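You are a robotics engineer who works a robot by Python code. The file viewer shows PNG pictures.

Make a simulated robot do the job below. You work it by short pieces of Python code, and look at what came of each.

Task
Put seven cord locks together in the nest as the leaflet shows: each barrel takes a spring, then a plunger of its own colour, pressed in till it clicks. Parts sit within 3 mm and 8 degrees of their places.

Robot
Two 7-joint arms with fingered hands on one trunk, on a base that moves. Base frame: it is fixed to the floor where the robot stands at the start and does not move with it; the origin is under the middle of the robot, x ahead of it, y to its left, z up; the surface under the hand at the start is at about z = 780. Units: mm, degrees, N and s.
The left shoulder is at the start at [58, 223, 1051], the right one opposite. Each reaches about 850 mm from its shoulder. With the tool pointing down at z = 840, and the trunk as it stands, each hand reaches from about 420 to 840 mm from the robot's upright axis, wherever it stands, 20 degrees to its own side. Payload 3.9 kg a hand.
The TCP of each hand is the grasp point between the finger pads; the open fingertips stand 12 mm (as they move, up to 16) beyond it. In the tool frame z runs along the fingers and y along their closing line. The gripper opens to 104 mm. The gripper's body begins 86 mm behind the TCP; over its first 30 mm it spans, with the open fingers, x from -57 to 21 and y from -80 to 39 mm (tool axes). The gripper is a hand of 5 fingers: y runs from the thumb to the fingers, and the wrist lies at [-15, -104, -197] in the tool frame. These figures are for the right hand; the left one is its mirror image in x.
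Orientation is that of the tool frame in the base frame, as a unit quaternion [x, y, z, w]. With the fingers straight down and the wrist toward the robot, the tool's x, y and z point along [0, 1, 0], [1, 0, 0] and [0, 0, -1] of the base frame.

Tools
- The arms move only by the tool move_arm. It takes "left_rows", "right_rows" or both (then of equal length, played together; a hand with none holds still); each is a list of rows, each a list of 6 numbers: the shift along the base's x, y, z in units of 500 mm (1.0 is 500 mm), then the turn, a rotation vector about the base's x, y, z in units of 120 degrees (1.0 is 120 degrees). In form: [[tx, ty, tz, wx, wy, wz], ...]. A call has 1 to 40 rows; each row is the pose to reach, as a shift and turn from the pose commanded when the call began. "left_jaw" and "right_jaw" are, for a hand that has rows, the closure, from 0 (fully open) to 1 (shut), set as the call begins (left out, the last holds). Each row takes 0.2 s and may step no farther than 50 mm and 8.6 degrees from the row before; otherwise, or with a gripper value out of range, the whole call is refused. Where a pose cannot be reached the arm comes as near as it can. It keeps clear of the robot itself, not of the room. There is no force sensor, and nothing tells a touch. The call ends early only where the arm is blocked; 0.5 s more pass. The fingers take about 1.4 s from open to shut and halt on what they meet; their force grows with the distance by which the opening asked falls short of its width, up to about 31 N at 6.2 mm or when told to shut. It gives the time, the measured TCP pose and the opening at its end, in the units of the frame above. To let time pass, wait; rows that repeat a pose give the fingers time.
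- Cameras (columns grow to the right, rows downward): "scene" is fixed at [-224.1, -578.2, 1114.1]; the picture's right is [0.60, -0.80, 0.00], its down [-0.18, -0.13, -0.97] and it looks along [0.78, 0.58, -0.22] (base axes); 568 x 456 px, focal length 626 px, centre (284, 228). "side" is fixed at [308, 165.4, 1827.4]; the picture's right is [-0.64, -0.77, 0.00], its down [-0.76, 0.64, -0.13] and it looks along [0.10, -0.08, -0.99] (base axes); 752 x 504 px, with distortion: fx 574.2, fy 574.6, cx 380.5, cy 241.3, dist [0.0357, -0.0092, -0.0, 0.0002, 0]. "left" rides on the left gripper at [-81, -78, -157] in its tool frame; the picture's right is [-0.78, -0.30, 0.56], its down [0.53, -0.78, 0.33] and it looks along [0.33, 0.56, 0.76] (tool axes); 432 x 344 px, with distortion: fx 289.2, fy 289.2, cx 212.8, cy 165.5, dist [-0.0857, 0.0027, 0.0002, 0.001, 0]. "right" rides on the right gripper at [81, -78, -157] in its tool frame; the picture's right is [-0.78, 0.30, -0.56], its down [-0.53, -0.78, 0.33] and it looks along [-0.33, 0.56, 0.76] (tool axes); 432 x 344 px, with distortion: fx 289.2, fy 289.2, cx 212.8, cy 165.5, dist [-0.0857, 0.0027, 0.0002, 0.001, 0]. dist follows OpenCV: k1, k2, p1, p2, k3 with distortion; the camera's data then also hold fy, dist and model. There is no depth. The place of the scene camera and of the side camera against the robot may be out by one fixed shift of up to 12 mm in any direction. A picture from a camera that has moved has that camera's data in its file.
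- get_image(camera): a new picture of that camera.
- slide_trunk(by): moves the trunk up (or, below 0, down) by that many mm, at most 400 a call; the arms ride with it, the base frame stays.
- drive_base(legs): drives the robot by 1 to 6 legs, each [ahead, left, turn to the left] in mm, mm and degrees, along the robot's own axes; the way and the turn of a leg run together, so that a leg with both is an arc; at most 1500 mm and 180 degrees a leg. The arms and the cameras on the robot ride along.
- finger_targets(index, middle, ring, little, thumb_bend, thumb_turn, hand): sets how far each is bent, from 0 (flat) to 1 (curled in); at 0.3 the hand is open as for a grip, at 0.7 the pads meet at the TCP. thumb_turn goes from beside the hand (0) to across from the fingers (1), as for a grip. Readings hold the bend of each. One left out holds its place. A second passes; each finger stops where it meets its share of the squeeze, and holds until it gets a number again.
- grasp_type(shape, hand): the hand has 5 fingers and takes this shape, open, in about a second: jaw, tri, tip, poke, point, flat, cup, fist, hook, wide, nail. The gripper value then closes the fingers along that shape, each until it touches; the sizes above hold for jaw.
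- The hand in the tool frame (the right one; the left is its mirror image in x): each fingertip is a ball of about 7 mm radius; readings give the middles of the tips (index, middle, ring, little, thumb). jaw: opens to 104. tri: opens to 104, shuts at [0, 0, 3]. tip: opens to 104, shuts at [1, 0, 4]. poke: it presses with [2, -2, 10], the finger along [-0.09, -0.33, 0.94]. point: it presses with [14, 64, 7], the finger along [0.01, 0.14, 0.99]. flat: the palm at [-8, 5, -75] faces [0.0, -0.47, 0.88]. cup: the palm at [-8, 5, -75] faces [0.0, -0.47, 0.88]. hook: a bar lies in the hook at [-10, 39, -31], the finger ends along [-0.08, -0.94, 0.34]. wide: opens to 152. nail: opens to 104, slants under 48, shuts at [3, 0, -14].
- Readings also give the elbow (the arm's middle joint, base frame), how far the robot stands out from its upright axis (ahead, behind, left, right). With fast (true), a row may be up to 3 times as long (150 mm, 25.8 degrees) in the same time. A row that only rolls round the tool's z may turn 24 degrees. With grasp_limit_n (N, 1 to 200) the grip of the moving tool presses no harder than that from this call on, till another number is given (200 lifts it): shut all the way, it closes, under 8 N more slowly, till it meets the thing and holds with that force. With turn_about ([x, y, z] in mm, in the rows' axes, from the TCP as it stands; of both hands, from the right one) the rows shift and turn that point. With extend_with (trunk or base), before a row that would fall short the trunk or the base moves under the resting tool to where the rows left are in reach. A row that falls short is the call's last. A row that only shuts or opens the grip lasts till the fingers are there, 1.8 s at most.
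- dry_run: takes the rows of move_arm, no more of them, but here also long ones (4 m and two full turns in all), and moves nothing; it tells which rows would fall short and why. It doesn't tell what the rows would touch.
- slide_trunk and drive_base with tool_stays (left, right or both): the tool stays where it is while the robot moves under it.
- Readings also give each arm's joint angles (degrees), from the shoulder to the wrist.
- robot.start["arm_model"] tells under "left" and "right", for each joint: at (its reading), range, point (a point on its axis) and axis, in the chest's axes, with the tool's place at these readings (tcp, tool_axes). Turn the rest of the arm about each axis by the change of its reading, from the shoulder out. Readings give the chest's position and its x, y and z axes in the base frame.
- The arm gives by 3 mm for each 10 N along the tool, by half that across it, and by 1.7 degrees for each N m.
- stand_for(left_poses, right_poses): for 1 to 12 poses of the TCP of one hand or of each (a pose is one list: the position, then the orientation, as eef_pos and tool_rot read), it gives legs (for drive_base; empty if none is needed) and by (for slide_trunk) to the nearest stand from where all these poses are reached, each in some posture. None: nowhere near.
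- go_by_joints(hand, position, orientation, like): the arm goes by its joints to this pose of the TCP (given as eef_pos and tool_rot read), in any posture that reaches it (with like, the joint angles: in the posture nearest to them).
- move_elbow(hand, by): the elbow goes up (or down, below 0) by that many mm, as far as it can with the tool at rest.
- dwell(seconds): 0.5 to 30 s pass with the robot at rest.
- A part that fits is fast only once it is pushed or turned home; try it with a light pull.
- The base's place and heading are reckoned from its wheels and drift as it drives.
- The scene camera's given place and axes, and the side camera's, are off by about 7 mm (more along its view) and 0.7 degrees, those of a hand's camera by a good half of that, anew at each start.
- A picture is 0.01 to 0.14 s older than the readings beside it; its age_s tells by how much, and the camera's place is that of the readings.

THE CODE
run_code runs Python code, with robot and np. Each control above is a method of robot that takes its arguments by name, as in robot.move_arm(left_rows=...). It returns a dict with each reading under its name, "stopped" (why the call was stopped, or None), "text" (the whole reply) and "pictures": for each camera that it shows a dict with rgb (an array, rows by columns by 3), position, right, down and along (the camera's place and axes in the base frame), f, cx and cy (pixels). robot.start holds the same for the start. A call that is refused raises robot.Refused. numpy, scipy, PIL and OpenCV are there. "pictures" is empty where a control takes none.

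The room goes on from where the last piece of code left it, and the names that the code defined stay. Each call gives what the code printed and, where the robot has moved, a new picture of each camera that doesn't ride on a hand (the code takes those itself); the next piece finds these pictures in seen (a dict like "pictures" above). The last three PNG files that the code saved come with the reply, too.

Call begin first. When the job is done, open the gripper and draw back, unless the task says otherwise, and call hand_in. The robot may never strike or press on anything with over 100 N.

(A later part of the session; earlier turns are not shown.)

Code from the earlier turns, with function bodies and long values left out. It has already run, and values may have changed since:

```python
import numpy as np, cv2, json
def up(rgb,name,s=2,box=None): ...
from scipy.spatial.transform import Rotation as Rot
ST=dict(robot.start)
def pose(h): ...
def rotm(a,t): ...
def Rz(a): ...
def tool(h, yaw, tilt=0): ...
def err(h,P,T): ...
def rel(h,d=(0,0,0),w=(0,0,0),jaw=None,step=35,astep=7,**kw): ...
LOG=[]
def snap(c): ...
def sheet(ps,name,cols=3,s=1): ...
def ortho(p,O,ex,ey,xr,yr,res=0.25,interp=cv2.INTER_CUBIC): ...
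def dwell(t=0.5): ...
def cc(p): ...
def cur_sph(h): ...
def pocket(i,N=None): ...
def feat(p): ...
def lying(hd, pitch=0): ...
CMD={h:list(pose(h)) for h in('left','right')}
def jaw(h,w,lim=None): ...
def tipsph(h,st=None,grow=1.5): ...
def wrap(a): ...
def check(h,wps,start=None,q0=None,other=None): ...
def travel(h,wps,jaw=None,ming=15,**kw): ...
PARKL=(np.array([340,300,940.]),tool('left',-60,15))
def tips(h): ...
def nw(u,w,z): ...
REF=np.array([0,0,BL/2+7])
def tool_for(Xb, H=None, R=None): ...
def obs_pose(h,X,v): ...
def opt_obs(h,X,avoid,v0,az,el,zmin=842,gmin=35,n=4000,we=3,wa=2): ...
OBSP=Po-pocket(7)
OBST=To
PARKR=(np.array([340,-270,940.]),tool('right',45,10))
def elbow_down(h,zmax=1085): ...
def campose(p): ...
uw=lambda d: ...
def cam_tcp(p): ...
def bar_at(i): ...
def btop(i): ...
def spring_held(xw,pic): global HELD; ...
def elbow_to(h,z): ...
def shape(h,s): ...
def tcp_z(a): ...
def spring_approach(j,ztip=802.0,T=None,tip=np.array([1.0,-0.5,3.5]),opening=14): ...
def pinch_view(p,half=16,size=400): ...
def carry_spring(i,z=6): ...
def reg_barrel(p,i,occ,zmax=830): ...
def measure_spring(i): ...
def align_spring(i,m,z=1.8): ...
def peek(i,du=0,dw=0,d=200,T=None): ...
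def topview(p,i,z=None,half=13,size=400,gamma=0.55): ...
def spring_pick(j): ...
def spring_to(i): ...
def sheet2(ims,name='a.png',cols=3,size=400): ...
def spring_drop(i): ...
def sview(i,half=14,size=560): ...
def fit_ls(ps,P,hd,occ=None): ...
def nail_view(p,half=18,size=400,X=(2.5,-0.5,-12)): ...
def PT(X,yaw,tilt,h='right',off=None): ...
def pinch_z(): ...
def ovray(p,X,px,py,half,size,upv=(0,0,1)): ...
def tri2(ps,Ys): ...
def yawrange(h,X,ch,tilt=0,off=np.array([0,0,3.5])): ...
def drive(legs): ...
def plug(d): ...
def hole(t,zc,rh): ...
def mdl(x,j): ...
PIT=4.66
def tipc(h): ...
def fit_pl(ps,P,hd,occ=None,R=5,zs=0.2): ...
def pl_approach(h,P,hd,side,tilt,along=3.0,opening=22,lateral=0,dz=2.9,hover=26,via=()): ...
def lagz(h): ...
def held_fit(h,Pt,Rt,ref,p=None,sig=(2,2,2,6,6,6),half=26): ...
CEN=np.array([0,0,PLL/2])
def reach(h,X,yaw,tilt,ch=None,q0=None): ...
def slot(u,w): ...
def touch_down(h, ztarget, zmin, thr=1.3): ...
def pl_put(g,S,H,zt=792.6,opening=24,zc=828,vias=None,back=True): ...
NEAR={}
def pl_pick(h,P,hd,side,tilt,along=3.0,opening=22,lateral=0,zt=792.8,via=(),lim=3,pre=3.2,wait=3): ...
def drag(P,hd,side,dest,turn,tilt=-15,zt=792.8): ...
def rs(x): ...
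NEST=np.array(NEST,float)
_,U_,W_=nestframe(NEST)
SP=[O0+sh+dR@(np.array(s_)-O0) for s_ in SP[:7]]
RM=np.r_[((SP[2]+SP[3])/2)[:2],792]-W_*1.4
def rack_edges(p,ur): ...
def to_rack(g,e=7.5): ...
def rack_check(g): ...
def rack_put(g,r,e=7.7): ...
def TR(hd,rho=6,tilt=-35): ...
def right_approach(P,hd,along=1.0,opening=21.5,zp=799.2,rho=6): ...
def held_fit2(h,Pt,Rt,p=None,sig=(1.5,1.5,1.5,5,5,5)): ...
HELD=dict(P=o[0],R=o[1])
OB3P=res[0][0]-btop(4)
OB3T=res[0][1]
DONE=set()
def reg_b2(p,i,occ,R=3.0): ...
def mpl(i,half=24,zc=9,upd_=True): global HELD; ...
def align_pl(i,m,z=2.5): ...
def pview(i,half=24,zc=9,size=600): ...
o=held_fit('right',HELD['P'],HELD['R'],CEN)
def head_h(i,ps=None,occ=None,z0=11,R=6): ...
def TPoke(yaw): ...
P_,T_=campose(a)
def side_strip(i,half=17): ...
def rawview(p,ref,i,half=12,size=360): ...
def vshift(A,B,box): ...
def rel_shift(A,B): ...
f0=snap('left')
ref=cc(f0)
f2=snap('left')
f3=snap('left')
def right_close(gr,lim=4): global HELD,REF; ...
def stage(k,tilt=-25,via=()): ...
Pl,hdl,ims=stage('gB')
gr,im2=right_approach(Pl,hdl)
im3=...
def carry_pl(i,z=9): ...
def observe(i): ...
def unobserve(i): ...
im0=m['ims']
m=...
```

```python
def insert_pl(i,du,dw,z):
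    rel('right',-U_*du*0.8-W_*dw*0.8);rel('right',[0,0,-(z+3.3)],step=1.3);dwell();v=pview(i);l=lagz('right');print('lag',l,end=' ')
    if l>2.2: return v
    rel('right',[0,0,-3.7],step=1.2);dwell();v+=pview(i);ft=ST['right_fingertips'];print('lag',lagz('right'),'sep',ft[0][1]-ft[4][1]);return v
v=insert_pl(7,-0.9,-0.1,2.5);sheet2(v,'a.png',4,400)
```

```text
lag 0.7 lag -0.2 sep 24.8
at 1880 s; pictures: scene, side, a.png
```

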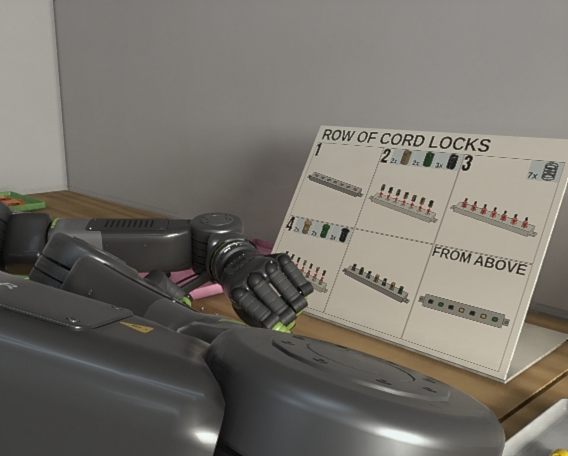

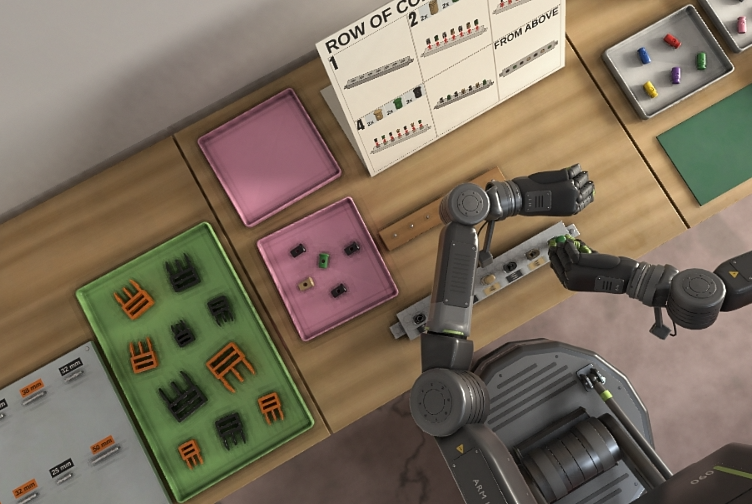

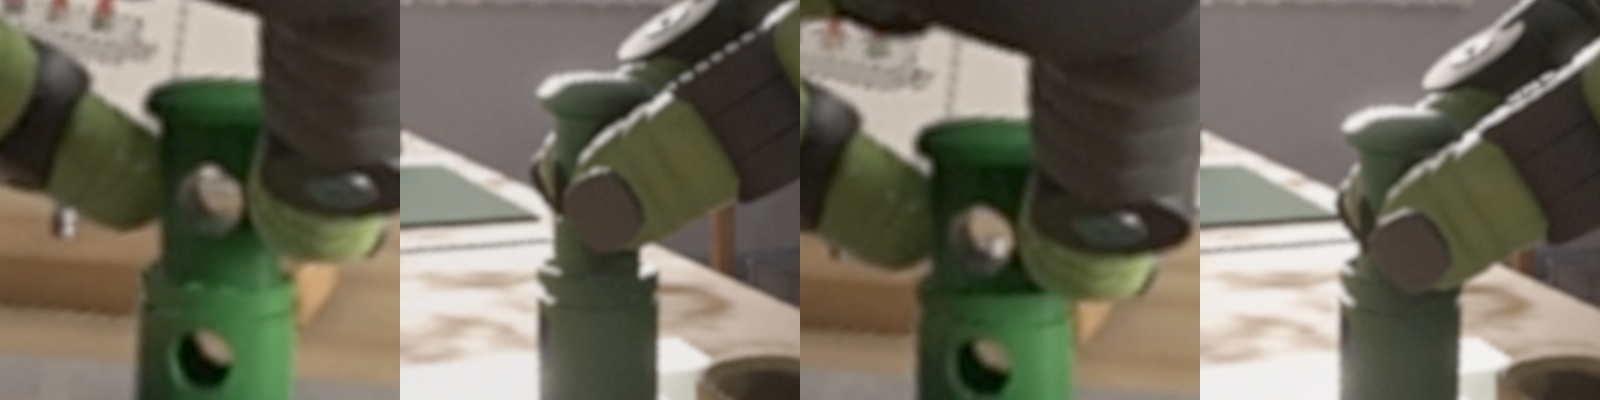

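```python
H0={4:[10.5,11.0]}
def finish(i):
    jaw('right',17,3);dwell(1);jaw('right',25,8);dwell(0.5);rel('right',[0,0,26],step=4);dwell()
    hh,ims=head_h(i,z0=12,R=4);print('head',i,hh);DONE.add(i);H0[i]=hh
    unobserve(i)
    travel('right',[(CMD['right'][0]+[20,-10,35],CMD['right'][1]),PARKR]);elbow_down('right')
    return ims
def fetch(k,**kw):
    Pl,hdl,ims=stage(k,**kw)
    gr,im2=right_approach(Pl,hdl)
    if abs(gr['e'][0])<2.2 and abs(gr['e'][2]-1)<2 and gr['e'][1]<2.8: im3=right_close(gr)
    else: im3=[];print('NOT CLOSED')
    return gr,ims[-1:]+im2[-1:]+im3
im0=finish(7)
if max(H0[7])<12.5:
    gr,ims=fetch('tA',tilt=-22);sheet2(im0+ims,'a.png',3)
else: sheet2(im0,'a.png',2)
```

```text
head 7 [10.8, 11.2]
seen [433.68 242.75 788.48] -101.7 58 0.14
off [ -0.18  -0.09 -14.53] -103.2 37 0.06
off [0.3  0.75 1.99] [ 0.64 -0.61 -1.96] -102.1 51 0.08 lag [ 0.2 -0.2  1.1] [796.36 797.17]
base 1.1 lag 3.7 tips [794.01 794.44] [-1.0, 11.8, 2.6] [-1.1, -14.5, 2.1]
pinch in part frame [-0.04  2.85 14.95]
closed: lag 4.2 tips [794.03 794.21] [-1.0, 11.8, 2.6] [-0.8, -12.9, 2.2]
held [0.63 1.54 0.29] [-4.43  1.33  0.51] 38 0.17 tips apart 25.6 15.6
creep [-0.58 -0.3   0.12] [-1.89 -0.52 -1.96] 26.4
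{'hand': 177, 'leaf': 76, 'low': 115, 'marg': 32, 'ikerr': 0, 'cam': 999}
in hand [0.07 0.27 0.07] 39 sep 26.4 edge 19.1 8.3 u -3.1 to edge 7.9 z 12.8 hd -98.8
in hand [ 2.14  0.58 -1.06] 15 sep 15.3 edge 17.8 8.6 u -5.1 to edge 6.7 z 13.2 hd -105.4
in hand [ 1.76  1.4  -1.29] 14 sep 15.2 edge 19.6 8.3 u -4.3 to edge 7.2 z 14.2 hd -104.0
!! far from command left [1.33 0.01 8.93]
!! far from command left [ 1.13  0.71 12.18]
!! far from command left [ 1.23  0.71 12.98]
down 8.9 [(804.0, 4.1)]
in hand [ 1.64  1.53 -1.39] 15 sep 15.5 edge 18.9 8.4 u -5.4 to edge 5.9 z 13.1 hd -102.1
lies u -4.1 to edge 3.9 hd -100.6 58 0.12
seen [-3.4 -2.3 -0. ] -101.5 56 0.15 to edge 4.8
off [  0.2  -1.4 -13.2] -101.0 42 0.17
off [1.1 0.1 1.2] -107.0 54 0.28
off [ 0.6 -1.2  1.3] -107.6 49 0.26
off [-0.8 -0.   0.7] -107.7 50 0.26
down -1.5 [(800.0, 0.2), (799.1, 1.3), (798.2, 1.2)]
pinch in part frame [-1.18  0.87 14.3 ] tips [796.49 802.41] lag -0.3
held [ 0.63 -2.52  3.78] [1.96 4.62 3.78] 33 0.16
creep [0.62 0.4  0.13] [-0.96 -0.26  0.91] 28 sep 24.4 pinch at [ 2.07  0.1  13.25]
at 1964 s; pictures: scene, side, a.png
```

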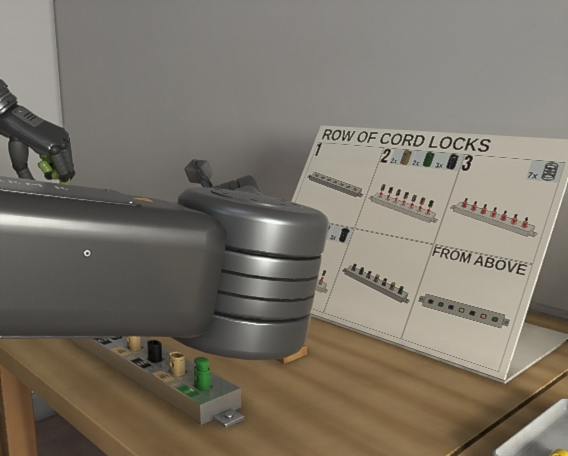

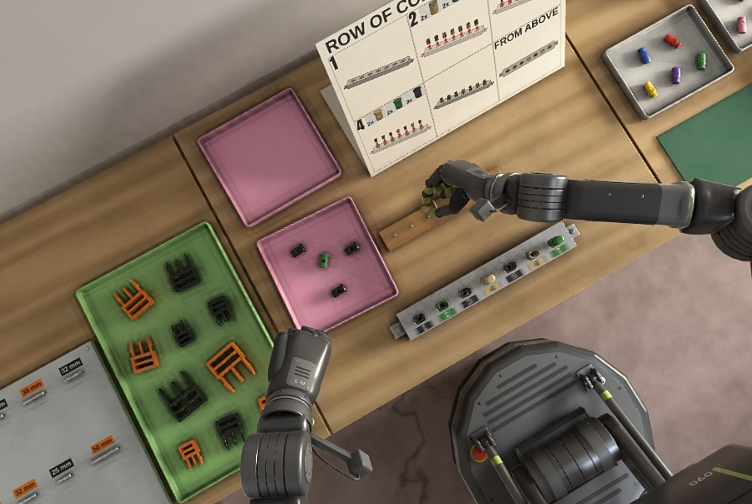

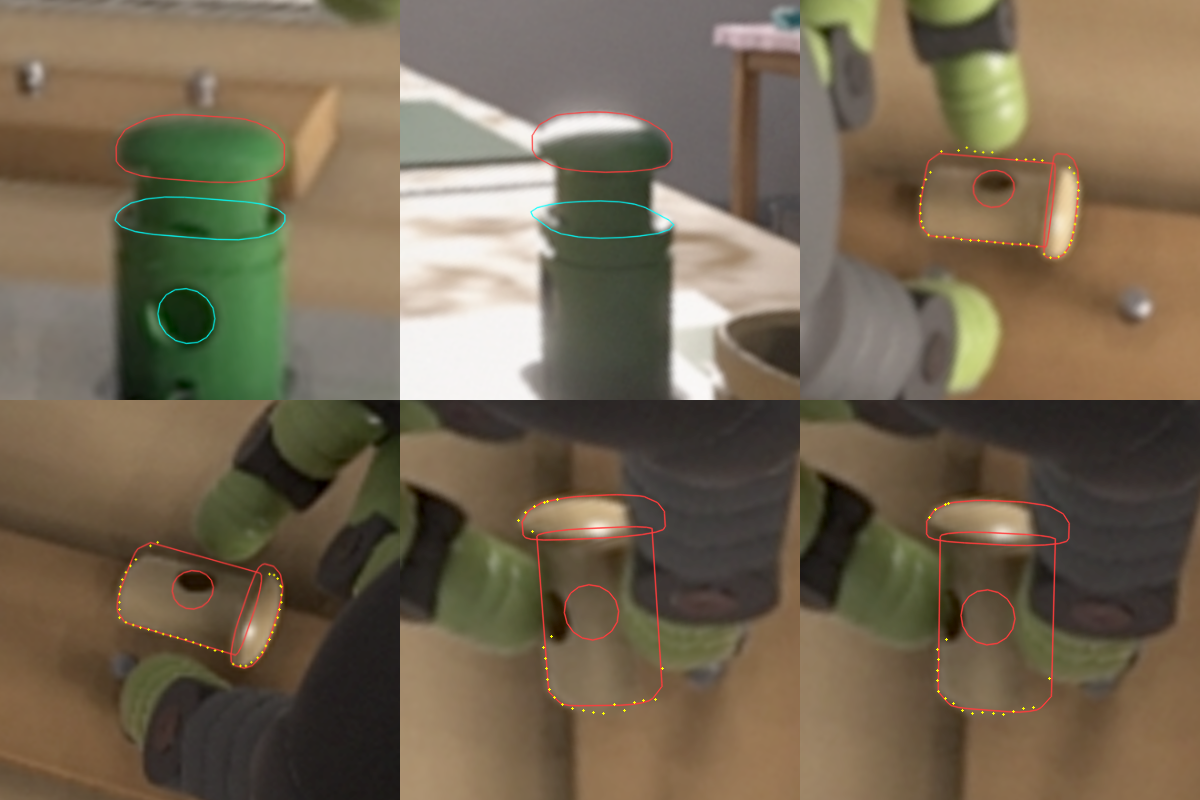

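```python
h='right';X0=CMD[h][0]+CMD[h][1]@tipc(h);X1=nw(-25,80,797);T1=tool(h,NEST[3],-29)
wps=[(CMD[h][0]+[0,0,5],CMD[h][1]),(np.r_[X1[:2],X0[2]+5]-T1@tipc(h),T1),(X1-T1@tipc(h),T1)]
print(travel(h,wps,step=12));ft=ST['right_fingertips'];print('sep',ft[0][1]-ft[4][1])
touch_down(h,789.3,788.3);v=[nail_view(snap(h),half=26,X=(1,-2,4))]
jaw(h,15,3);dwell(1);jaw(h,26,8);dwell(0.5);rel(h,[0,0,22],step=5);rel(h,U_*10-W_*8+[0,0,5]);dwell()
a=cc(snap(h));Pl,hdl,q,im=fit_pl([a],np.r_[X1[:2],785.9],NEST[3]-90,tipsph(h,grow=1),R=7);print(uw(Pl-X1),hdl,q['n'],q['med'])
L=[p for p in LOG if p['cam']=='left'][-40:]
for k,p in enumerate(L):
    st=p['st'];print(k,round(st['clock'],1),np.round(st['left_eef_pos']),st['left_fingertips'][0][1],st['left_fingertips'][4][1],st['left_width'],st['left_shape'])
sheet2(v+im,'a.png',2,500)
```

```text
{'hand': 226, 'leaf': 73, 'low': 93, 'marg': 40, 'ikerr': 0, 'cam': 375}
sep 24.4
down -0.9 [(790.1, -0.6), (789.2, 0.2), (788.3, 0.9)]
[ -1.9   0.6 -11.1] -99.3165242247967 59 0.1
0 1814.4 [479. 131. 800.] 12.2 -14.4 7.3 tip
1 1817.4 [403. -17. 814.] 12.2 -14.4 7.3 tip
2 1818.5 [399. -15. 815.] 12.2 -14.4 7.3 tip
3 1820.0 [398. -16. 806.] 12.2 -14.4 7.3 tip
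4 1821.0 [399. -16. 806.] 12.2 -14.4 7.3 tip
5 1821.5 [399. -16. 806.] 12.2 -13.2 8.1 tip
6 1822.4 [399. -16. 806.] 12.2 -14.1 6.7 tip
7 1823.8 [400. -17. 805.] 12.2 -14.3 6.7 tip
8 1824.7 [400. -17. 805.] 12.2 -12.8 6.7 tip
9 1825.6 [399. -17. 805.] 11.9 -12.8 6.7 tip
10 1825.6 [399. -17. 805.] 11.9 -12.8 6.7 tip
11 1831.8 [393.  -8. 828.] 19.1 -20.4 25.2 tip
12 1870.9 [ 264. -230.  842.] 19.1 -20.4 25.0 tip
13 1872.8 [ 264. -230.  841.] 19.1 -20.4 25.0 tip
14 1874.0 [ 264. -230.  841.] 19.1 -20.4 25.0 tip
15 1875.0 [ 264. -230.  841.] 19.1 -20.4 25.0 tip
16 1876.2 [ 264. -230.  841.] 19.1 -20.4 25.0 tip
17 1878.7 [ 264. -230.  841.] 19.1 -20.4 25.0 tip
18 1880.4 [ 264. -230.  841.] 19.1 -20.4 25.0 tip
19 1890.9 [ 264. -230.  841.] 19.1 -20.4 25.0 tip
20 1903.0 [437. 251. 813.] 17.2 -18.8 21.6 tip
21 1904.2 [436. 242. 813.] 17.2 -18.8 21.6 tip
22 1906.7 [435. 243. 800.] 17.2 -18.8 21.6 tip
23 1908.1 [435. 244. 801.] 17.2 -18.8 21.6 tip
24 1908.1 [435. 244. 801.] 17.2 -18.8 21.6 tip
25 1910.5 [436. 244. 796.] 11.8 -14.5 19.7 tip
26 1910.5 [436. 244. 796.] 11.8 -14.5 19.7 tip
27 1913.3 [436. 242. 796.] 11.8 -12.9 15.3 tip
28 1915.7 [434. 242. 802.] 11.8 -13.8 15.6 tip
29 1918.7 [434. 242. 802.] 11.8 -14.6 13.9 tip
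30 1923.3 [400. -14. 813.] 11.8 -14.6 13.8 tip
31 1924.5 [400. -15. 813.] 7.9 -7.5 2.0 tip
32 1926.1 [400. -16. 812.] 7.1 -8.2 5.5 tip
33 1927.2 [398. -15. 812.] 7.8 -7.4 0.6 tip
34 1927.7 [398. -15. 812.] 7.8 -7.4 0.6 tip
35 1928.7 [400. -16. 812.] 7.8 -7.4 0.3 tip
36 1929.9 [400. -15. 811.] 7.8 -8.2 0.6 tip
37 1930.8 [400. -15. 811.] 7.3 -8.2 0.7 tip
38 1930.8 [400. -15. 811.] 7.3 -8.2 0.7 tip
39 1937.4 [391.  -6. 825.] 18.0 -19.8 23.6 tip
at 1979 s; pictures: scene, side, a.png
```

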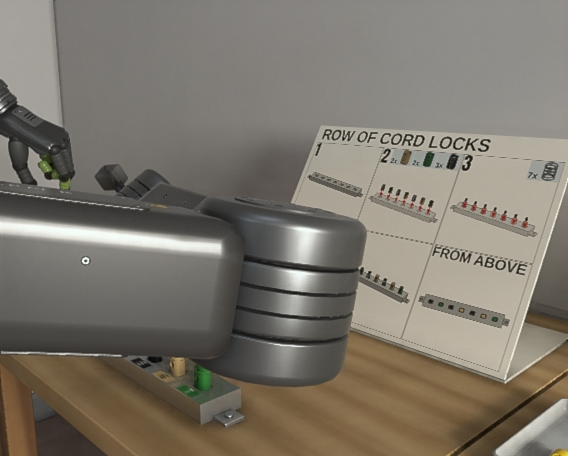

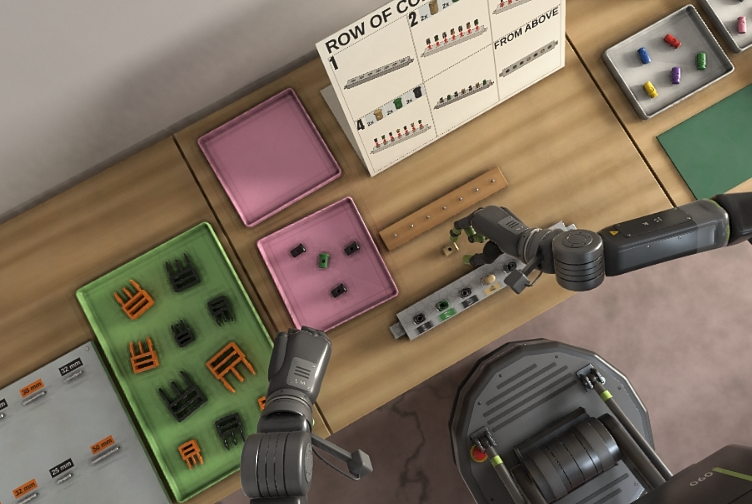

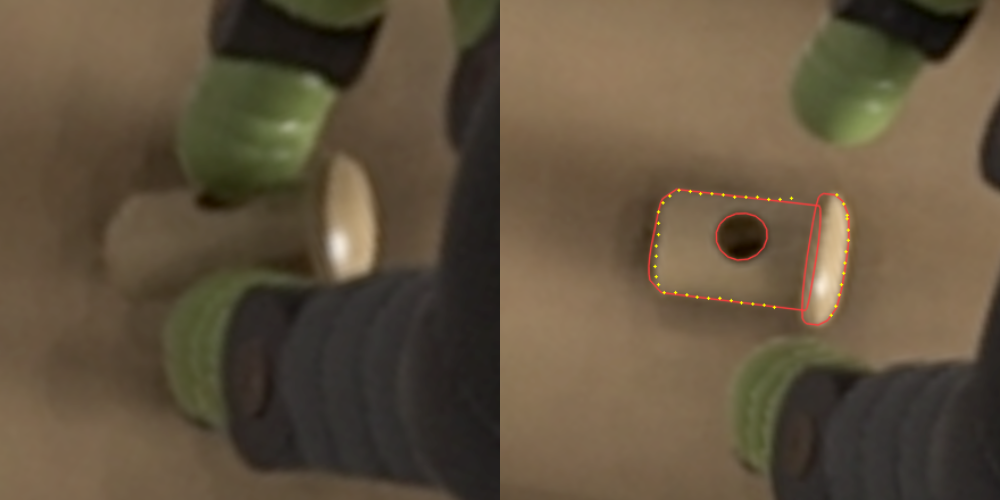

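```python
TAB=(Pl.copy(),hdl);pa_=a
travel('right',[(CMD['right'][0]+[0,-10,50],CMD['right'][1]),PARKR]);elbow_down('right')
TN=tool('left',NEST[3],0);NPL=np.array([-2.5,-0.6,-14.4])
G=np.r_[Pl[:2],850]-TN@NPL
print(travel('left',[(G+[0,0,30],TN),(G,TN)]));shape('left','nail');jaw('left',21,8);dwell(1.5);print(ST['left_fingertips'],ST['left_width'],ST['left_shape'])
# look at the left hand from the right camera, along its x axis
Xh=np.r_[Pl[:2],858]
v,b=opt_obs('right',Xh,cur_sph('left'),[80,55,0,100,100,180],-100,5,zmin=845,gmin=30,n=3000,we=3,wa=3);P,T=obs_pose('right',Xh,v);print(v.round(),np.round(b),P,check('right',[(P+[0,-30,30],T),(P,T)]))
pl_=cc(snap('left'))
im=[ortho(pl_,np.r_[Pl[:2],z],U_,W_,(-40,80),(-80,70),0.25) for z in(792,802)];up(np.hstack(im),'a.png',1)
```

```text
{'hand': 147, 'leaf': 159, 'low': 154, 'marg': 33, 'ikerr': 0, 'cam': 993}
[[-2.7, 18.2, -14.3], [8.6, -4.4, -46.3], [24.6, -6.9, -55.2], [37.3, -7.0, -61.0], [-1.9, -17.2, -14.7]] 21.6 nail
[106.  49. -40.  82.  48. 167.] [ 168. -100.    5.] [432.04 -29.3  892.55] {'hand': 30, 'leaf': 93, 'low': 48, 'marg': 30, 'ikerr': 0, 'cam': 259}
at 1991 s; pictures: scene, side, a.png
```

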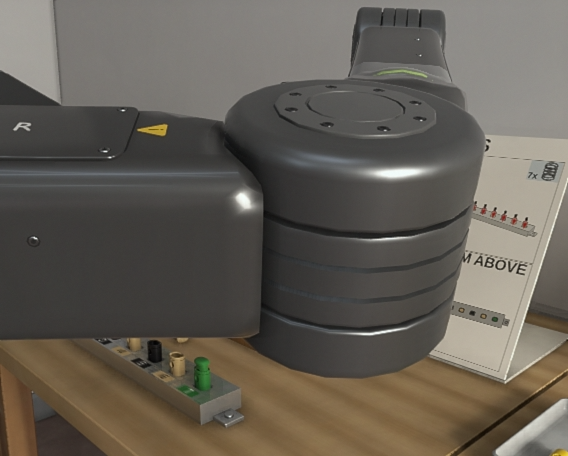

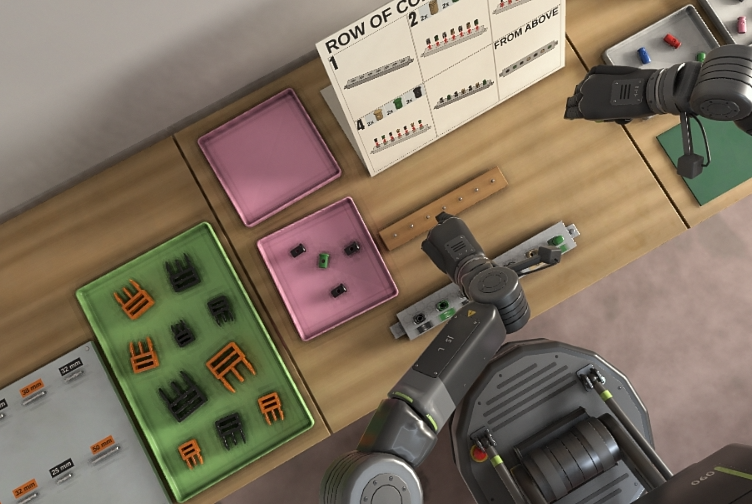

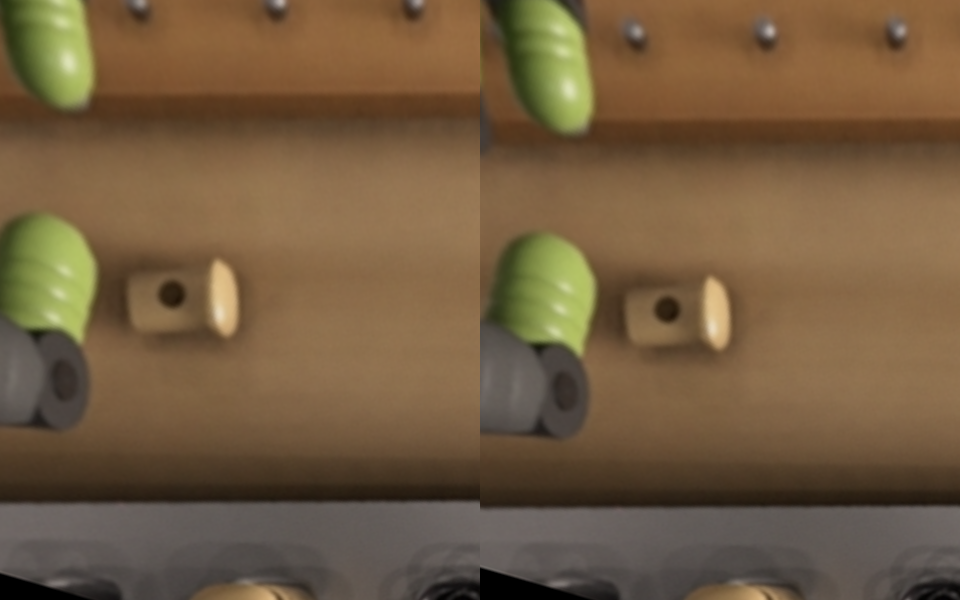

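```python
print(travel('right',[(P+[-20,-70,40],T),(P,T)],step=25));dwell();pr_=cc(snap('right'))
Xp=pose('left')[0]+pose('left')[1]@NPL
im=ortho(pr_,Xp,W_,[0,0,1],(-70,70),(-20,60),0.125).copy()
for t in range(-60,61,10): cv2.line(im,(int((t+70)*8),0),(int((t+70)*8),640),(255,255,0) if t else (255,0,0),1)
for t in range(-10,51,10): cv2.line(im,(0,int((60-t)*8)),(1120,int((60-t)*8)),(255,255,0) if t else (255,0,0),1)
up(im,'a.png',1)
print(travel('right',[(P+[-20,-70,40],T),PARKR],step=30));elbow_down('right')
```

```text
{'hand': 30, 'leaf': 93, 'low': 47, 'marg': 29, 'ikerr': 0, 'cam': 254}
{'hand': 41, 'leaf': 101, 'low': 54, 'marg': 35, 'ikerr': 0, 'cam': 274}
at 1999 s; pictures: scene, side, a.png
```

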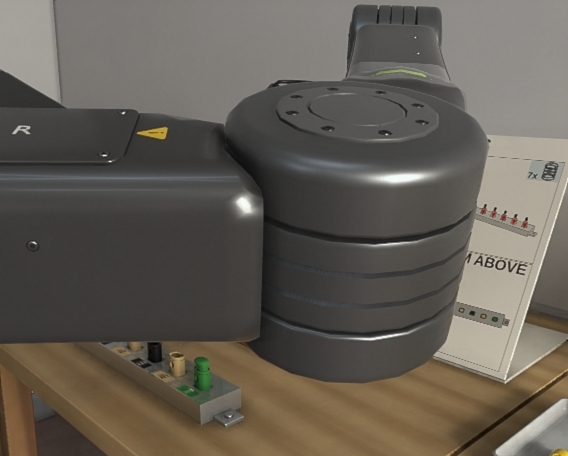

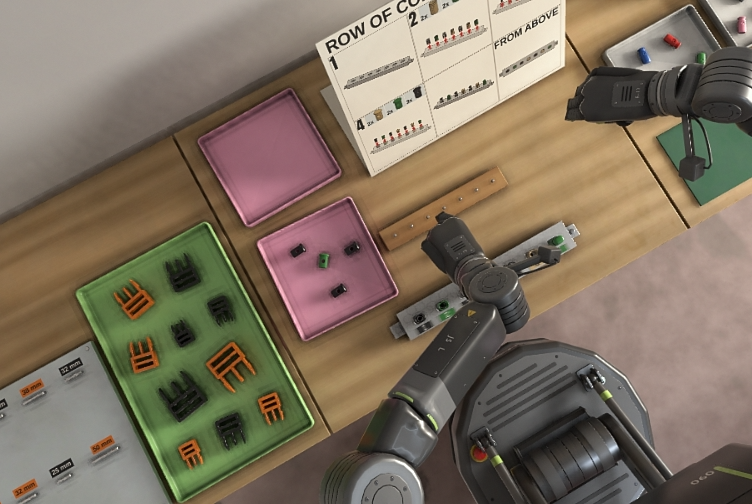

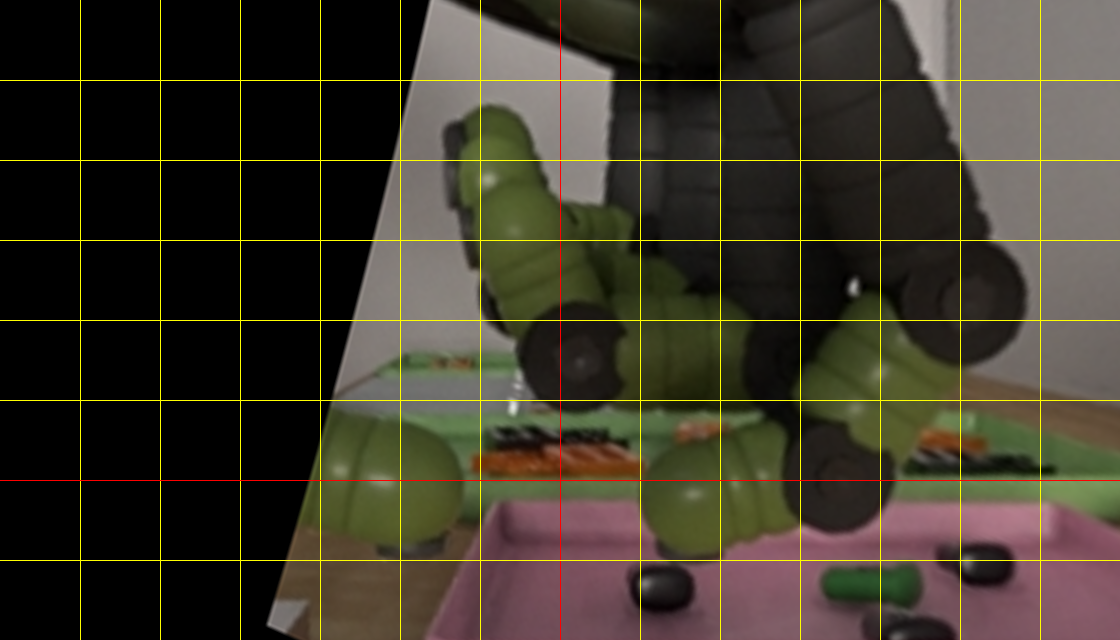

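```python
shape('left','tip');jaw('left',33,8);dwell(1)
_tool=tool
def end_pick(P,hd,zt,tilt=-10,rho=1.5,lim=4,via=()):
    # thumb at the shaft's end, index at the head; rolled so that the thumb is the lower one
    h='left';P=np.array(P,float);Tf=lambda hd:rotm(Rz(hd)@[0,1,0],-rho)@tool(h,wrap(hd),tilt);T=Tf(hd);off=-T[:,0]*-10;off[2]=0
    travel(h,list(via)+[(P+off+[0,0,80],T),(P+off+[0,0,27],T)],jaw=1-33/104);dwell()
    a=cc(snap(h));P2,hd2,q,ims=fit_pl([a],P,hd,tipsph(h,grow=1));print('seen',P2-P,round(hd2,1),q['n'],q['med'])
    if q['n']<25 or np.linalg.norm(P2-P)>7 or abs(hd2-hd)>10: sheet(ims,'a.png',1);raise RuntimeError('fit doubtful')
    T=Tf(hd2);Gf=lambda P2:np.r_[P2[:2],zt+2.3]-T@tipc(h);zf=lambda a:0.5*(cam_tcp(a)[2]+pose(h)[0][2])
    G=Gf(P2);d=G-cam_tcp(a);d[2]=G[2]-zf(a);rel(h,np.r_[d[:2],d[2]+14],err(h,G,T)[1],step=8);dwell()
    a=cc(snap(h));P3,hd3,q,im2=fit_pl([a],P2,hd2,tipsph(h,grow=1),R=2.5);G=Gf(P3);d=G-cam_tcp(a);d[2]=G[2]-zf(a);print('off',T.T@np.r_[d[:2],0],q['n'])
    if np.linalg.norm(d[:2])>3.5: sheet(ims+im2,'a.png',2);raise RuntimeError('far off')
    rel(h,np.r_[0.7*d[:2],0]);rel(h,[0,0,0.5*(d[2]-14)],step=3);dwell()
    for k in range(3):
        a=cc(snap(h));P3,hd3,q,im3=fit_pl([a],P3,hd3,tipsph(h,grow=1),R=2.0);G=Gf(P3);d=G-cam_tcp(a);print('off',T.T@np.r_[d[:2],0],q['n'])
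        if np.linalg.norm(d[:2])<1.0:break
        rel(h,np.r_[0.75*d[:2],0]);dwell()
    touch_down(h,zt,zt-1.8,thr=1.6)
    a=cc(snap(h));P4,hd4,q,im=fit_pl([a],P3,hd3,tipsph(h,grow=1),R=2);P_,T_=campose(a);Pt=T_.T@(P4-P_);Rt=T_.T@lying(hd4,PIT);e=Rt.T@(tipc(h)-Pt)
    print('pinch in part frame',e+CEN,tips(h)[:,2])
    if abs(e[0])>2.2: rel(h,[0,0,3]);sheet2(ims+im,'a.png',2);raise RuntimeError('off centre')
    jaw(h,0,lim);dwell(2);rel(h,[0,0,7],step=1.5);dwell(0.5);o=held_fit2(h,Pt,Rt);out=im+[o[4]];S=lambda:round(ST[h+'_fingertips'][0][1]-ST[h+'_fingertips'][4][1],1)
    print('held',o[0]-Pt,Rot.from_matrix(Rt.T@o[1]).as_rotvec(degrees=True),o[3]['n'],o[3]['med'],'sep',S())
    dwell(6);o2=held_fit(h,o[0],o[1],CEN,sig=(1,1,1,3,3,3));print('creep',o2[0]-o[0],o2[2],o2[3]['n'],'sep',S());out.append(o2[4])
    if S()<34 or o2[3]['n']<18: sheet2(out,'a.png',3);raise RuntimeError('hold doubtful')
    return dict(h=h,Pt=o2[0],Rt=o2[1],hd=hd4,T=CMD[h][1].copy(),hd0=hd2),out
T0_=tool('left',-55,-10)
g,ims=end_pick(np.r_[TAB[0][:2]-U_[:2]*-2.5,785.3],TAB[1],789.2,via=[(CMD['left'][0]+[0,10,25],T0_)])
print(rotm(Rz(-99)@[0,1,0],-1.5)@tool('left',-99,-10),ST['left_elbow'])
sheet2(ims,'a.png',3,500)
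```

```text
seen [ 0.34  0.08 -0.01] -98.9 63 0.17
off [-0.26  0.55  0.06] 56
off [-0.35 -0.89  0.04] 65
down -0.8 [(789.3, 0.4), (788.4, 1.0), (787.5, 1.0)]
pinch in part frame [ 0.01  3.59 12.98] [787.46 788.39]
held [-0.35 -1.1   0.69] [-0.71  0.63  0.78] 51 0.11 sep 37.9
creep [-0.16 -0.06  0.43] [-0.02  0.02 -1.6 ] 52 sep 36.0
[[ 0.97 -0.16 -0.18]
 [-0.16 -0.99  0.  ]
 [-0.17  0.03 -0.98]] [168.9, 315.6, 1031.8]
at 2027 s; pictures: scene, side, a.png
```

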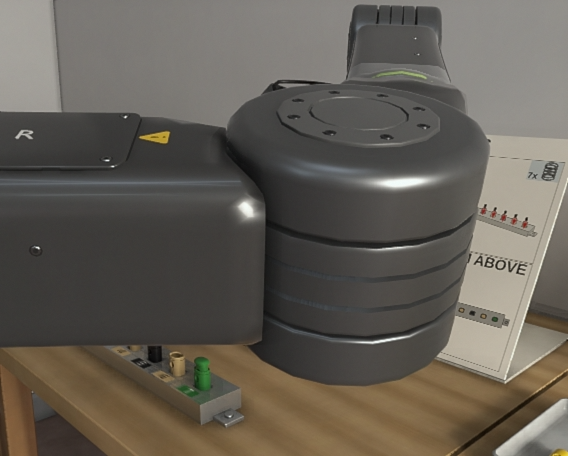

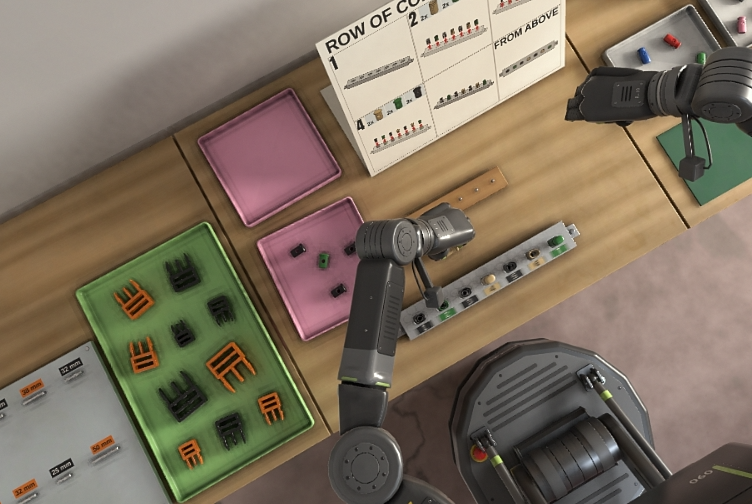

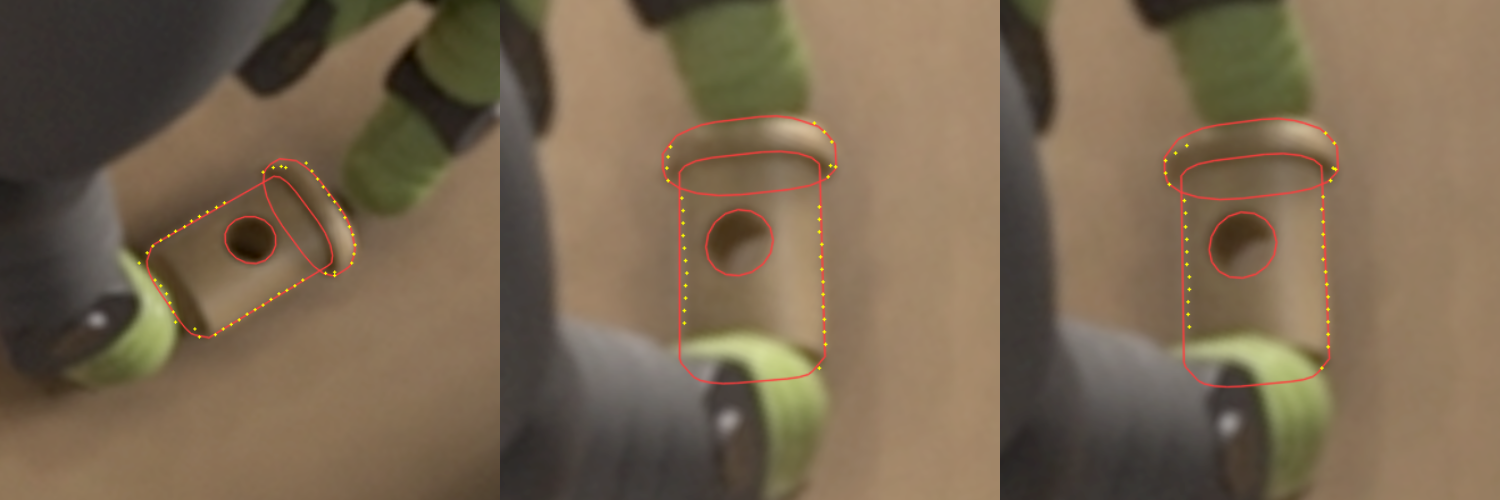

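```python
def to_rack2(g,e=8.3):
    h='left';H=NEST[3]-90;P_,T_=CMD[h];hv=T_@g['Rt'][:,2];turn=wrap(H-np.degrees(np.arctan2(hv[1],hv[0])));Td=Rz(turn)@T_
    S=RM+W_*(19.2-e)-U_*1.0;Pd=S-Td@g['Pt'];Pd[2]=801.0-(Td@tipc(h))[2]
    up_=P_.copy();up_[2]=max(820,P_[2]);e_=Pd.copy();e_[2]=820
    print(travel(h,[(up_,T_),((up_+e_)/2,Rz(turn/2)@T_),(e_,Td),(Pd+[0,0,9],Td)],step=20,astep=6));dwell()
to_rack2(g)
p=cc(snap('left'));o=held_fit('left',g['Pt'],g['Rt'],CEN,p=p);P_,T_=campose(p);print(o[0]-g['Pt'],o[2],uw(P_+T_@o[0]-RM),ST['left_fingertips'][0],ST['left_fingertips'][4])
im=ortho(p,RM,U_,W_,(-70,90),(-45,45),0.15);up(im,'a.png',1)
```

```text
Traceback (most recent call last):
  File "code198", line 6, in <module>
    to_rack2(g)
    ~~~~~~~~^^^
  File "code198", line 5, in to_rack2
    print(travel(h,[(up_,T_),((up_+e_)/2,Rz(turn/2)@T_),(e_,Td),(Pd+[0,0,9],Td)],step=20,astep=6));dwell()
          ~~~~~~^^^^^^^^^^^^^^^^^^^^^^^^^^^^^^^^^^^^^^^^^^^^^^^^^^^^^^^^^^^^^^^^^^^^^^^^^^^^^^^^^
  File "code24", line 20, in travel
    if c['hand']<ming or c['leaf']<20 or c['low']<28 or c['ikerr']>6: raise RuntimeError('path check '+str(c))
                                                                      ^^^^^^^^^^^^^^^^^^^^^^^^^^^^^^^^^^^^^^^^
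RuntimeError: path check {'hand': 178, 'leaf': 71, 'low': 125, 'marg': 0, 'ikerr': 12, 'cam': 823}
at 2027 s; pictures: none, as the robot has not moved
```

```python
for j in range(3):
    X=np.r_[((SP[j]+SP[j+1])/2)[:2],801]+W_*10
    print(j,[(t,reach('left',X,-100,t),reach('left',X+[0,0,20],-100,t)[0]) for t in(-10,0,10)],reach('left',X,80,-10),reach('right',X,-10,-35))
print({k:[(t,reach('left',np.r_[v[0][:2],793],wrap(v[1]),t)[0]) for t in(-10,0,10,20)] for k,v in NEAR.items()})
```

```text
0 [(-10, (None, 66), None), (0, (33, 78), 31), (10, (42, 90), 41)] (3, 105) (29, 72)
1 [(-10, (None, 66), None), (0, (34, 79), 33), (10, (44, 90), 42)] (3, 105) (34, 72)
2 [(-10, (None, 66), None), (0, (35, 79), 35), (10, (42, 90), 43)] (4, 105) (40, 72)
{'kB': [(-10, 20), (0, 30), (10, 40), (20, 50)], 'kC': [(-10, None), (0, 28), (10, 38), (20, 49)], 'gA': [(-10, 49), (0, 54), (10, 57), (20, 58)], 'kA': [(-10, None), (0, None), (10, None), (20, 33)]}
at 2027 s; pictures: none, as the robot has not moved
```

```python
def to_rack2(g,e=8.3,dtilt=0):
    h='left';H=NEST[3]-90;P_,T_=CMD[h];hv=T_@g['Rt'][:,2];turn=wrap(H-np.degrees(np.arctan2(hv[1],hv[0])));T1=T_@rotm([0,1,0],dtilt);Td=Rz(turn)@T1
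    S=RM+W_*(19.2-e)-U_*1.0;Pd=S-Td@g['Pt'];Pd[2]=801.0-(Td@tipc(h))[2]
    up_=P_.copy();up_[2]=max(820,P_[2]);e_=Pd.copy();e_[2]=820
    print(travel(h,[(up_,T1),((up_+e_)/2,Rz(turn/2)@T1),(e_,Td),(Pd+[0,0,9],Td)],step=20,astep=6));dwell()
print(np.allclose(tool('left',-99,-10)@rotm([0,1,0],11),tool('left',-99,1)))
to_rack2(g,e=9.2,dtilt=11)
p=cc(snap('left'));o=held_fit('left',g['Pt'],g['Rt'],CEN,p=p);P_,T_=campose(p);print(o[0]-g['Pt'],o[2],uw(P_+T_@o[0]-RM),ST['left_fingertips'][0],ST['left_fingertips'][4])
im=ortho(p,RM,U_,W_,(-70,90),(-45,45),0.15);up(im,'a.png',1)
```

```text
True
{'hand': 175, 'leaf': 87, 'low': 131, 'marg': 38, 'ikerr': 0, 'cam': 927}
[0.94 0.28 0.82] [ 0.17 -1.51  2.86] [ 1.2 10.3 12.6] [-1.8, 15.3, 3.9] [0.0, -20.8, 3.0]
at 2029 s; pictures: scene, side, a.png
```

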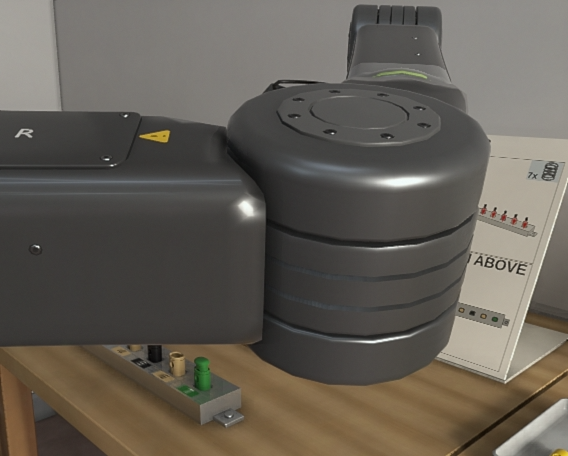

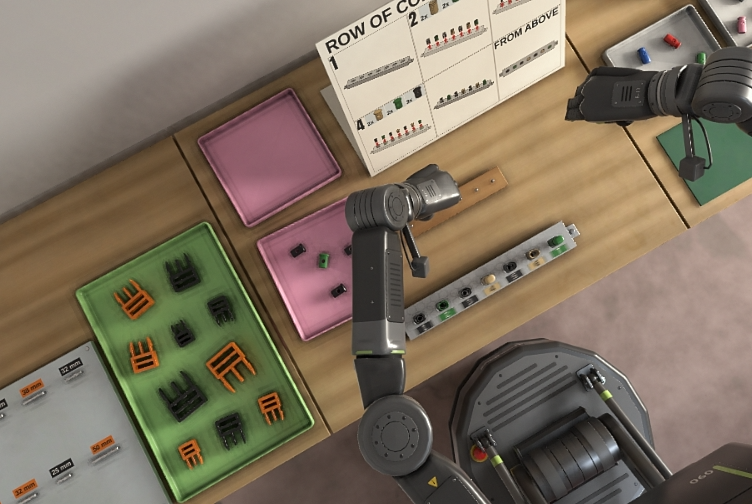

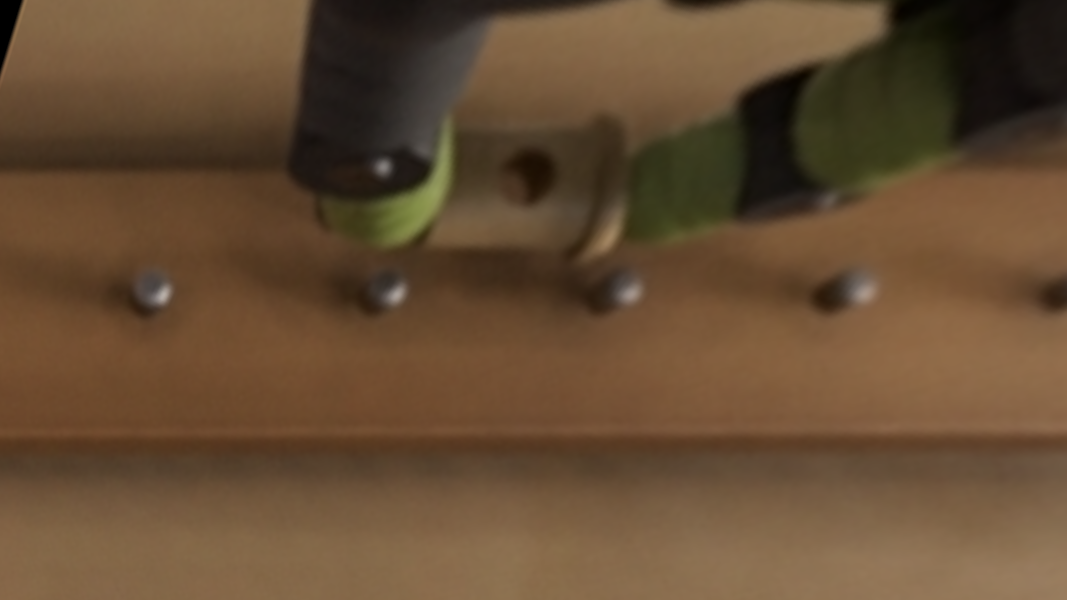

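```python
def rack_check2(g):
    h='left';p=cc(snap(h));P_,T_=campose(p);o=held_fit(h,g['Pt'],g['Rt'],CEN,p=p,sig=(0.7,0.7,0.7,3,3,3));ft=ST[h+'_fingertips'];sep=ft[0][1]-ft[4][1];X=P_+T_@o[0]
    we,st=rack_edges(p,(-64,-36));d=X-RM;hv=T_@o[1][:,2];hd=np.degrees(np.arctan2(hv[1],hv[0]))
    print('in hand',o[0]-g['Pt'],o[3]['n'],'sep',round(sep,1),'edge',round(we,1),round(st,1),'u %.1f to edge %.1f z %.1f hd %.1f'%(d@U_,we-d@W_,d[2],hd))
    if o[3]['n']<18 or sep<33.5: sheet2([o[4]],'a.png',1);raise RuntimeError('not in hand?')
    return dict(u=d@U_,e=we-d@W_,hd=hd,we=we,o=o,p=p,z=d[2])
def rack_put2(g,e=8.0):
    h='left';r=rack_check2(g);rel(h,W_*(r['e']-e)*0.9+U_*(1.5-r['u'])*0.8);dwell()
    z=(CMD[h][0]+CMD[h][1]@tipc(h))[2]+np.clip(lagz(h),-1.5,1.5)*0.6;rel(h,[0,0,803.5-z],step=2.5);dwell();r=rack_check2(g)
    if abs(r['e']-e)>0.9: rel(h,W_*(r['e']-e)*0.8);dwell();r=rack_check2(g)
    if r['e']<6 or lagz(h)>2.8: raise RuntimeError('too near the edge / held up')
    touch_down(h,801.0,800.3);r=rack_check2(g)
    if r['e']<5.8: raise RuntimeError('too near the edge')
    jaw(h,29,3);dwell(1);jaw(h,35,8);dwell(0.5);rel(h,[0,0,24],step=4);dwell()
    a=cc(snap(h));S=RM+U_*r['u']+W_*(r['we']-r['e'])+[0,0,5.4];Pl,hdl,q,ims=fit_pl([a],S,NEST[3]-90,tipsph(h,grow=1));we,_=rack_edges(a,(-64,-36));e=we-(Pl-RM)@W_
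    print('lies u %.1f to edge %.1f hd %.1f'%((Pl-RM)@U_,e,hdl),q['n'],q['med'])
    travel(h,[(CMD[h][0]+[-20,20,45],CMD[h][1]),(np.array([370,160,900.]),tool('left',-60,-5)),PARKL])
    if e<5.5 or e>10.5: sheet2(ims,'a.png',1);raise RuntimeError('lies badly')
    return Pl-U_*3,hdl,ims
Pl,hdl,ims=rack_put2(g,e=8.8)
gr,im2=right_approach(Pl,hdl)
sheet2(ims+im2,'a.png',3,500)
```

```text
in hand [ 0.59 -0.14  0.02] 53 sep 36.1 edge 19.4 5.7 u 0.8 to edge 9.5 z 13.4 hd -103.4
in hand [ 0.67 -0.1  -0.12] 51 sep 36.1 edge 18.0 2.7 u 0.3 to edge 8.5 z 5.5 hd -103.0
down -1.2 [(801.3, -0.1), (800.4, 0.9)]
in hand [ 1.03  0.17 -0.36] 52 sep 36.6 edge 20.6 2.7 u 0.6 to edge 8.3 z 4.4 hd -102.1
lies u -0.0 to edge 7.6 hd -100.3 66 0.16
seen [ 1.3  2.6 -0. ] -100.8 58 0.07 to edge 8.2
off [  0.4   0.5 -11.6] -100.3 54 0.16
off [-0.3 -1.1  0.8] -99.6 58 0.12
off [-0.1 -0.4  0.9] -100.0 60 0.11
down 0.3 [(799.4, 0.2), (798.5, 0.8)]
pinch in part frame [ 0.44  1.58 14.19] tips [795.67 801.14] lag 1.1
at 2059 s; pictures: scene, side, a.png
```

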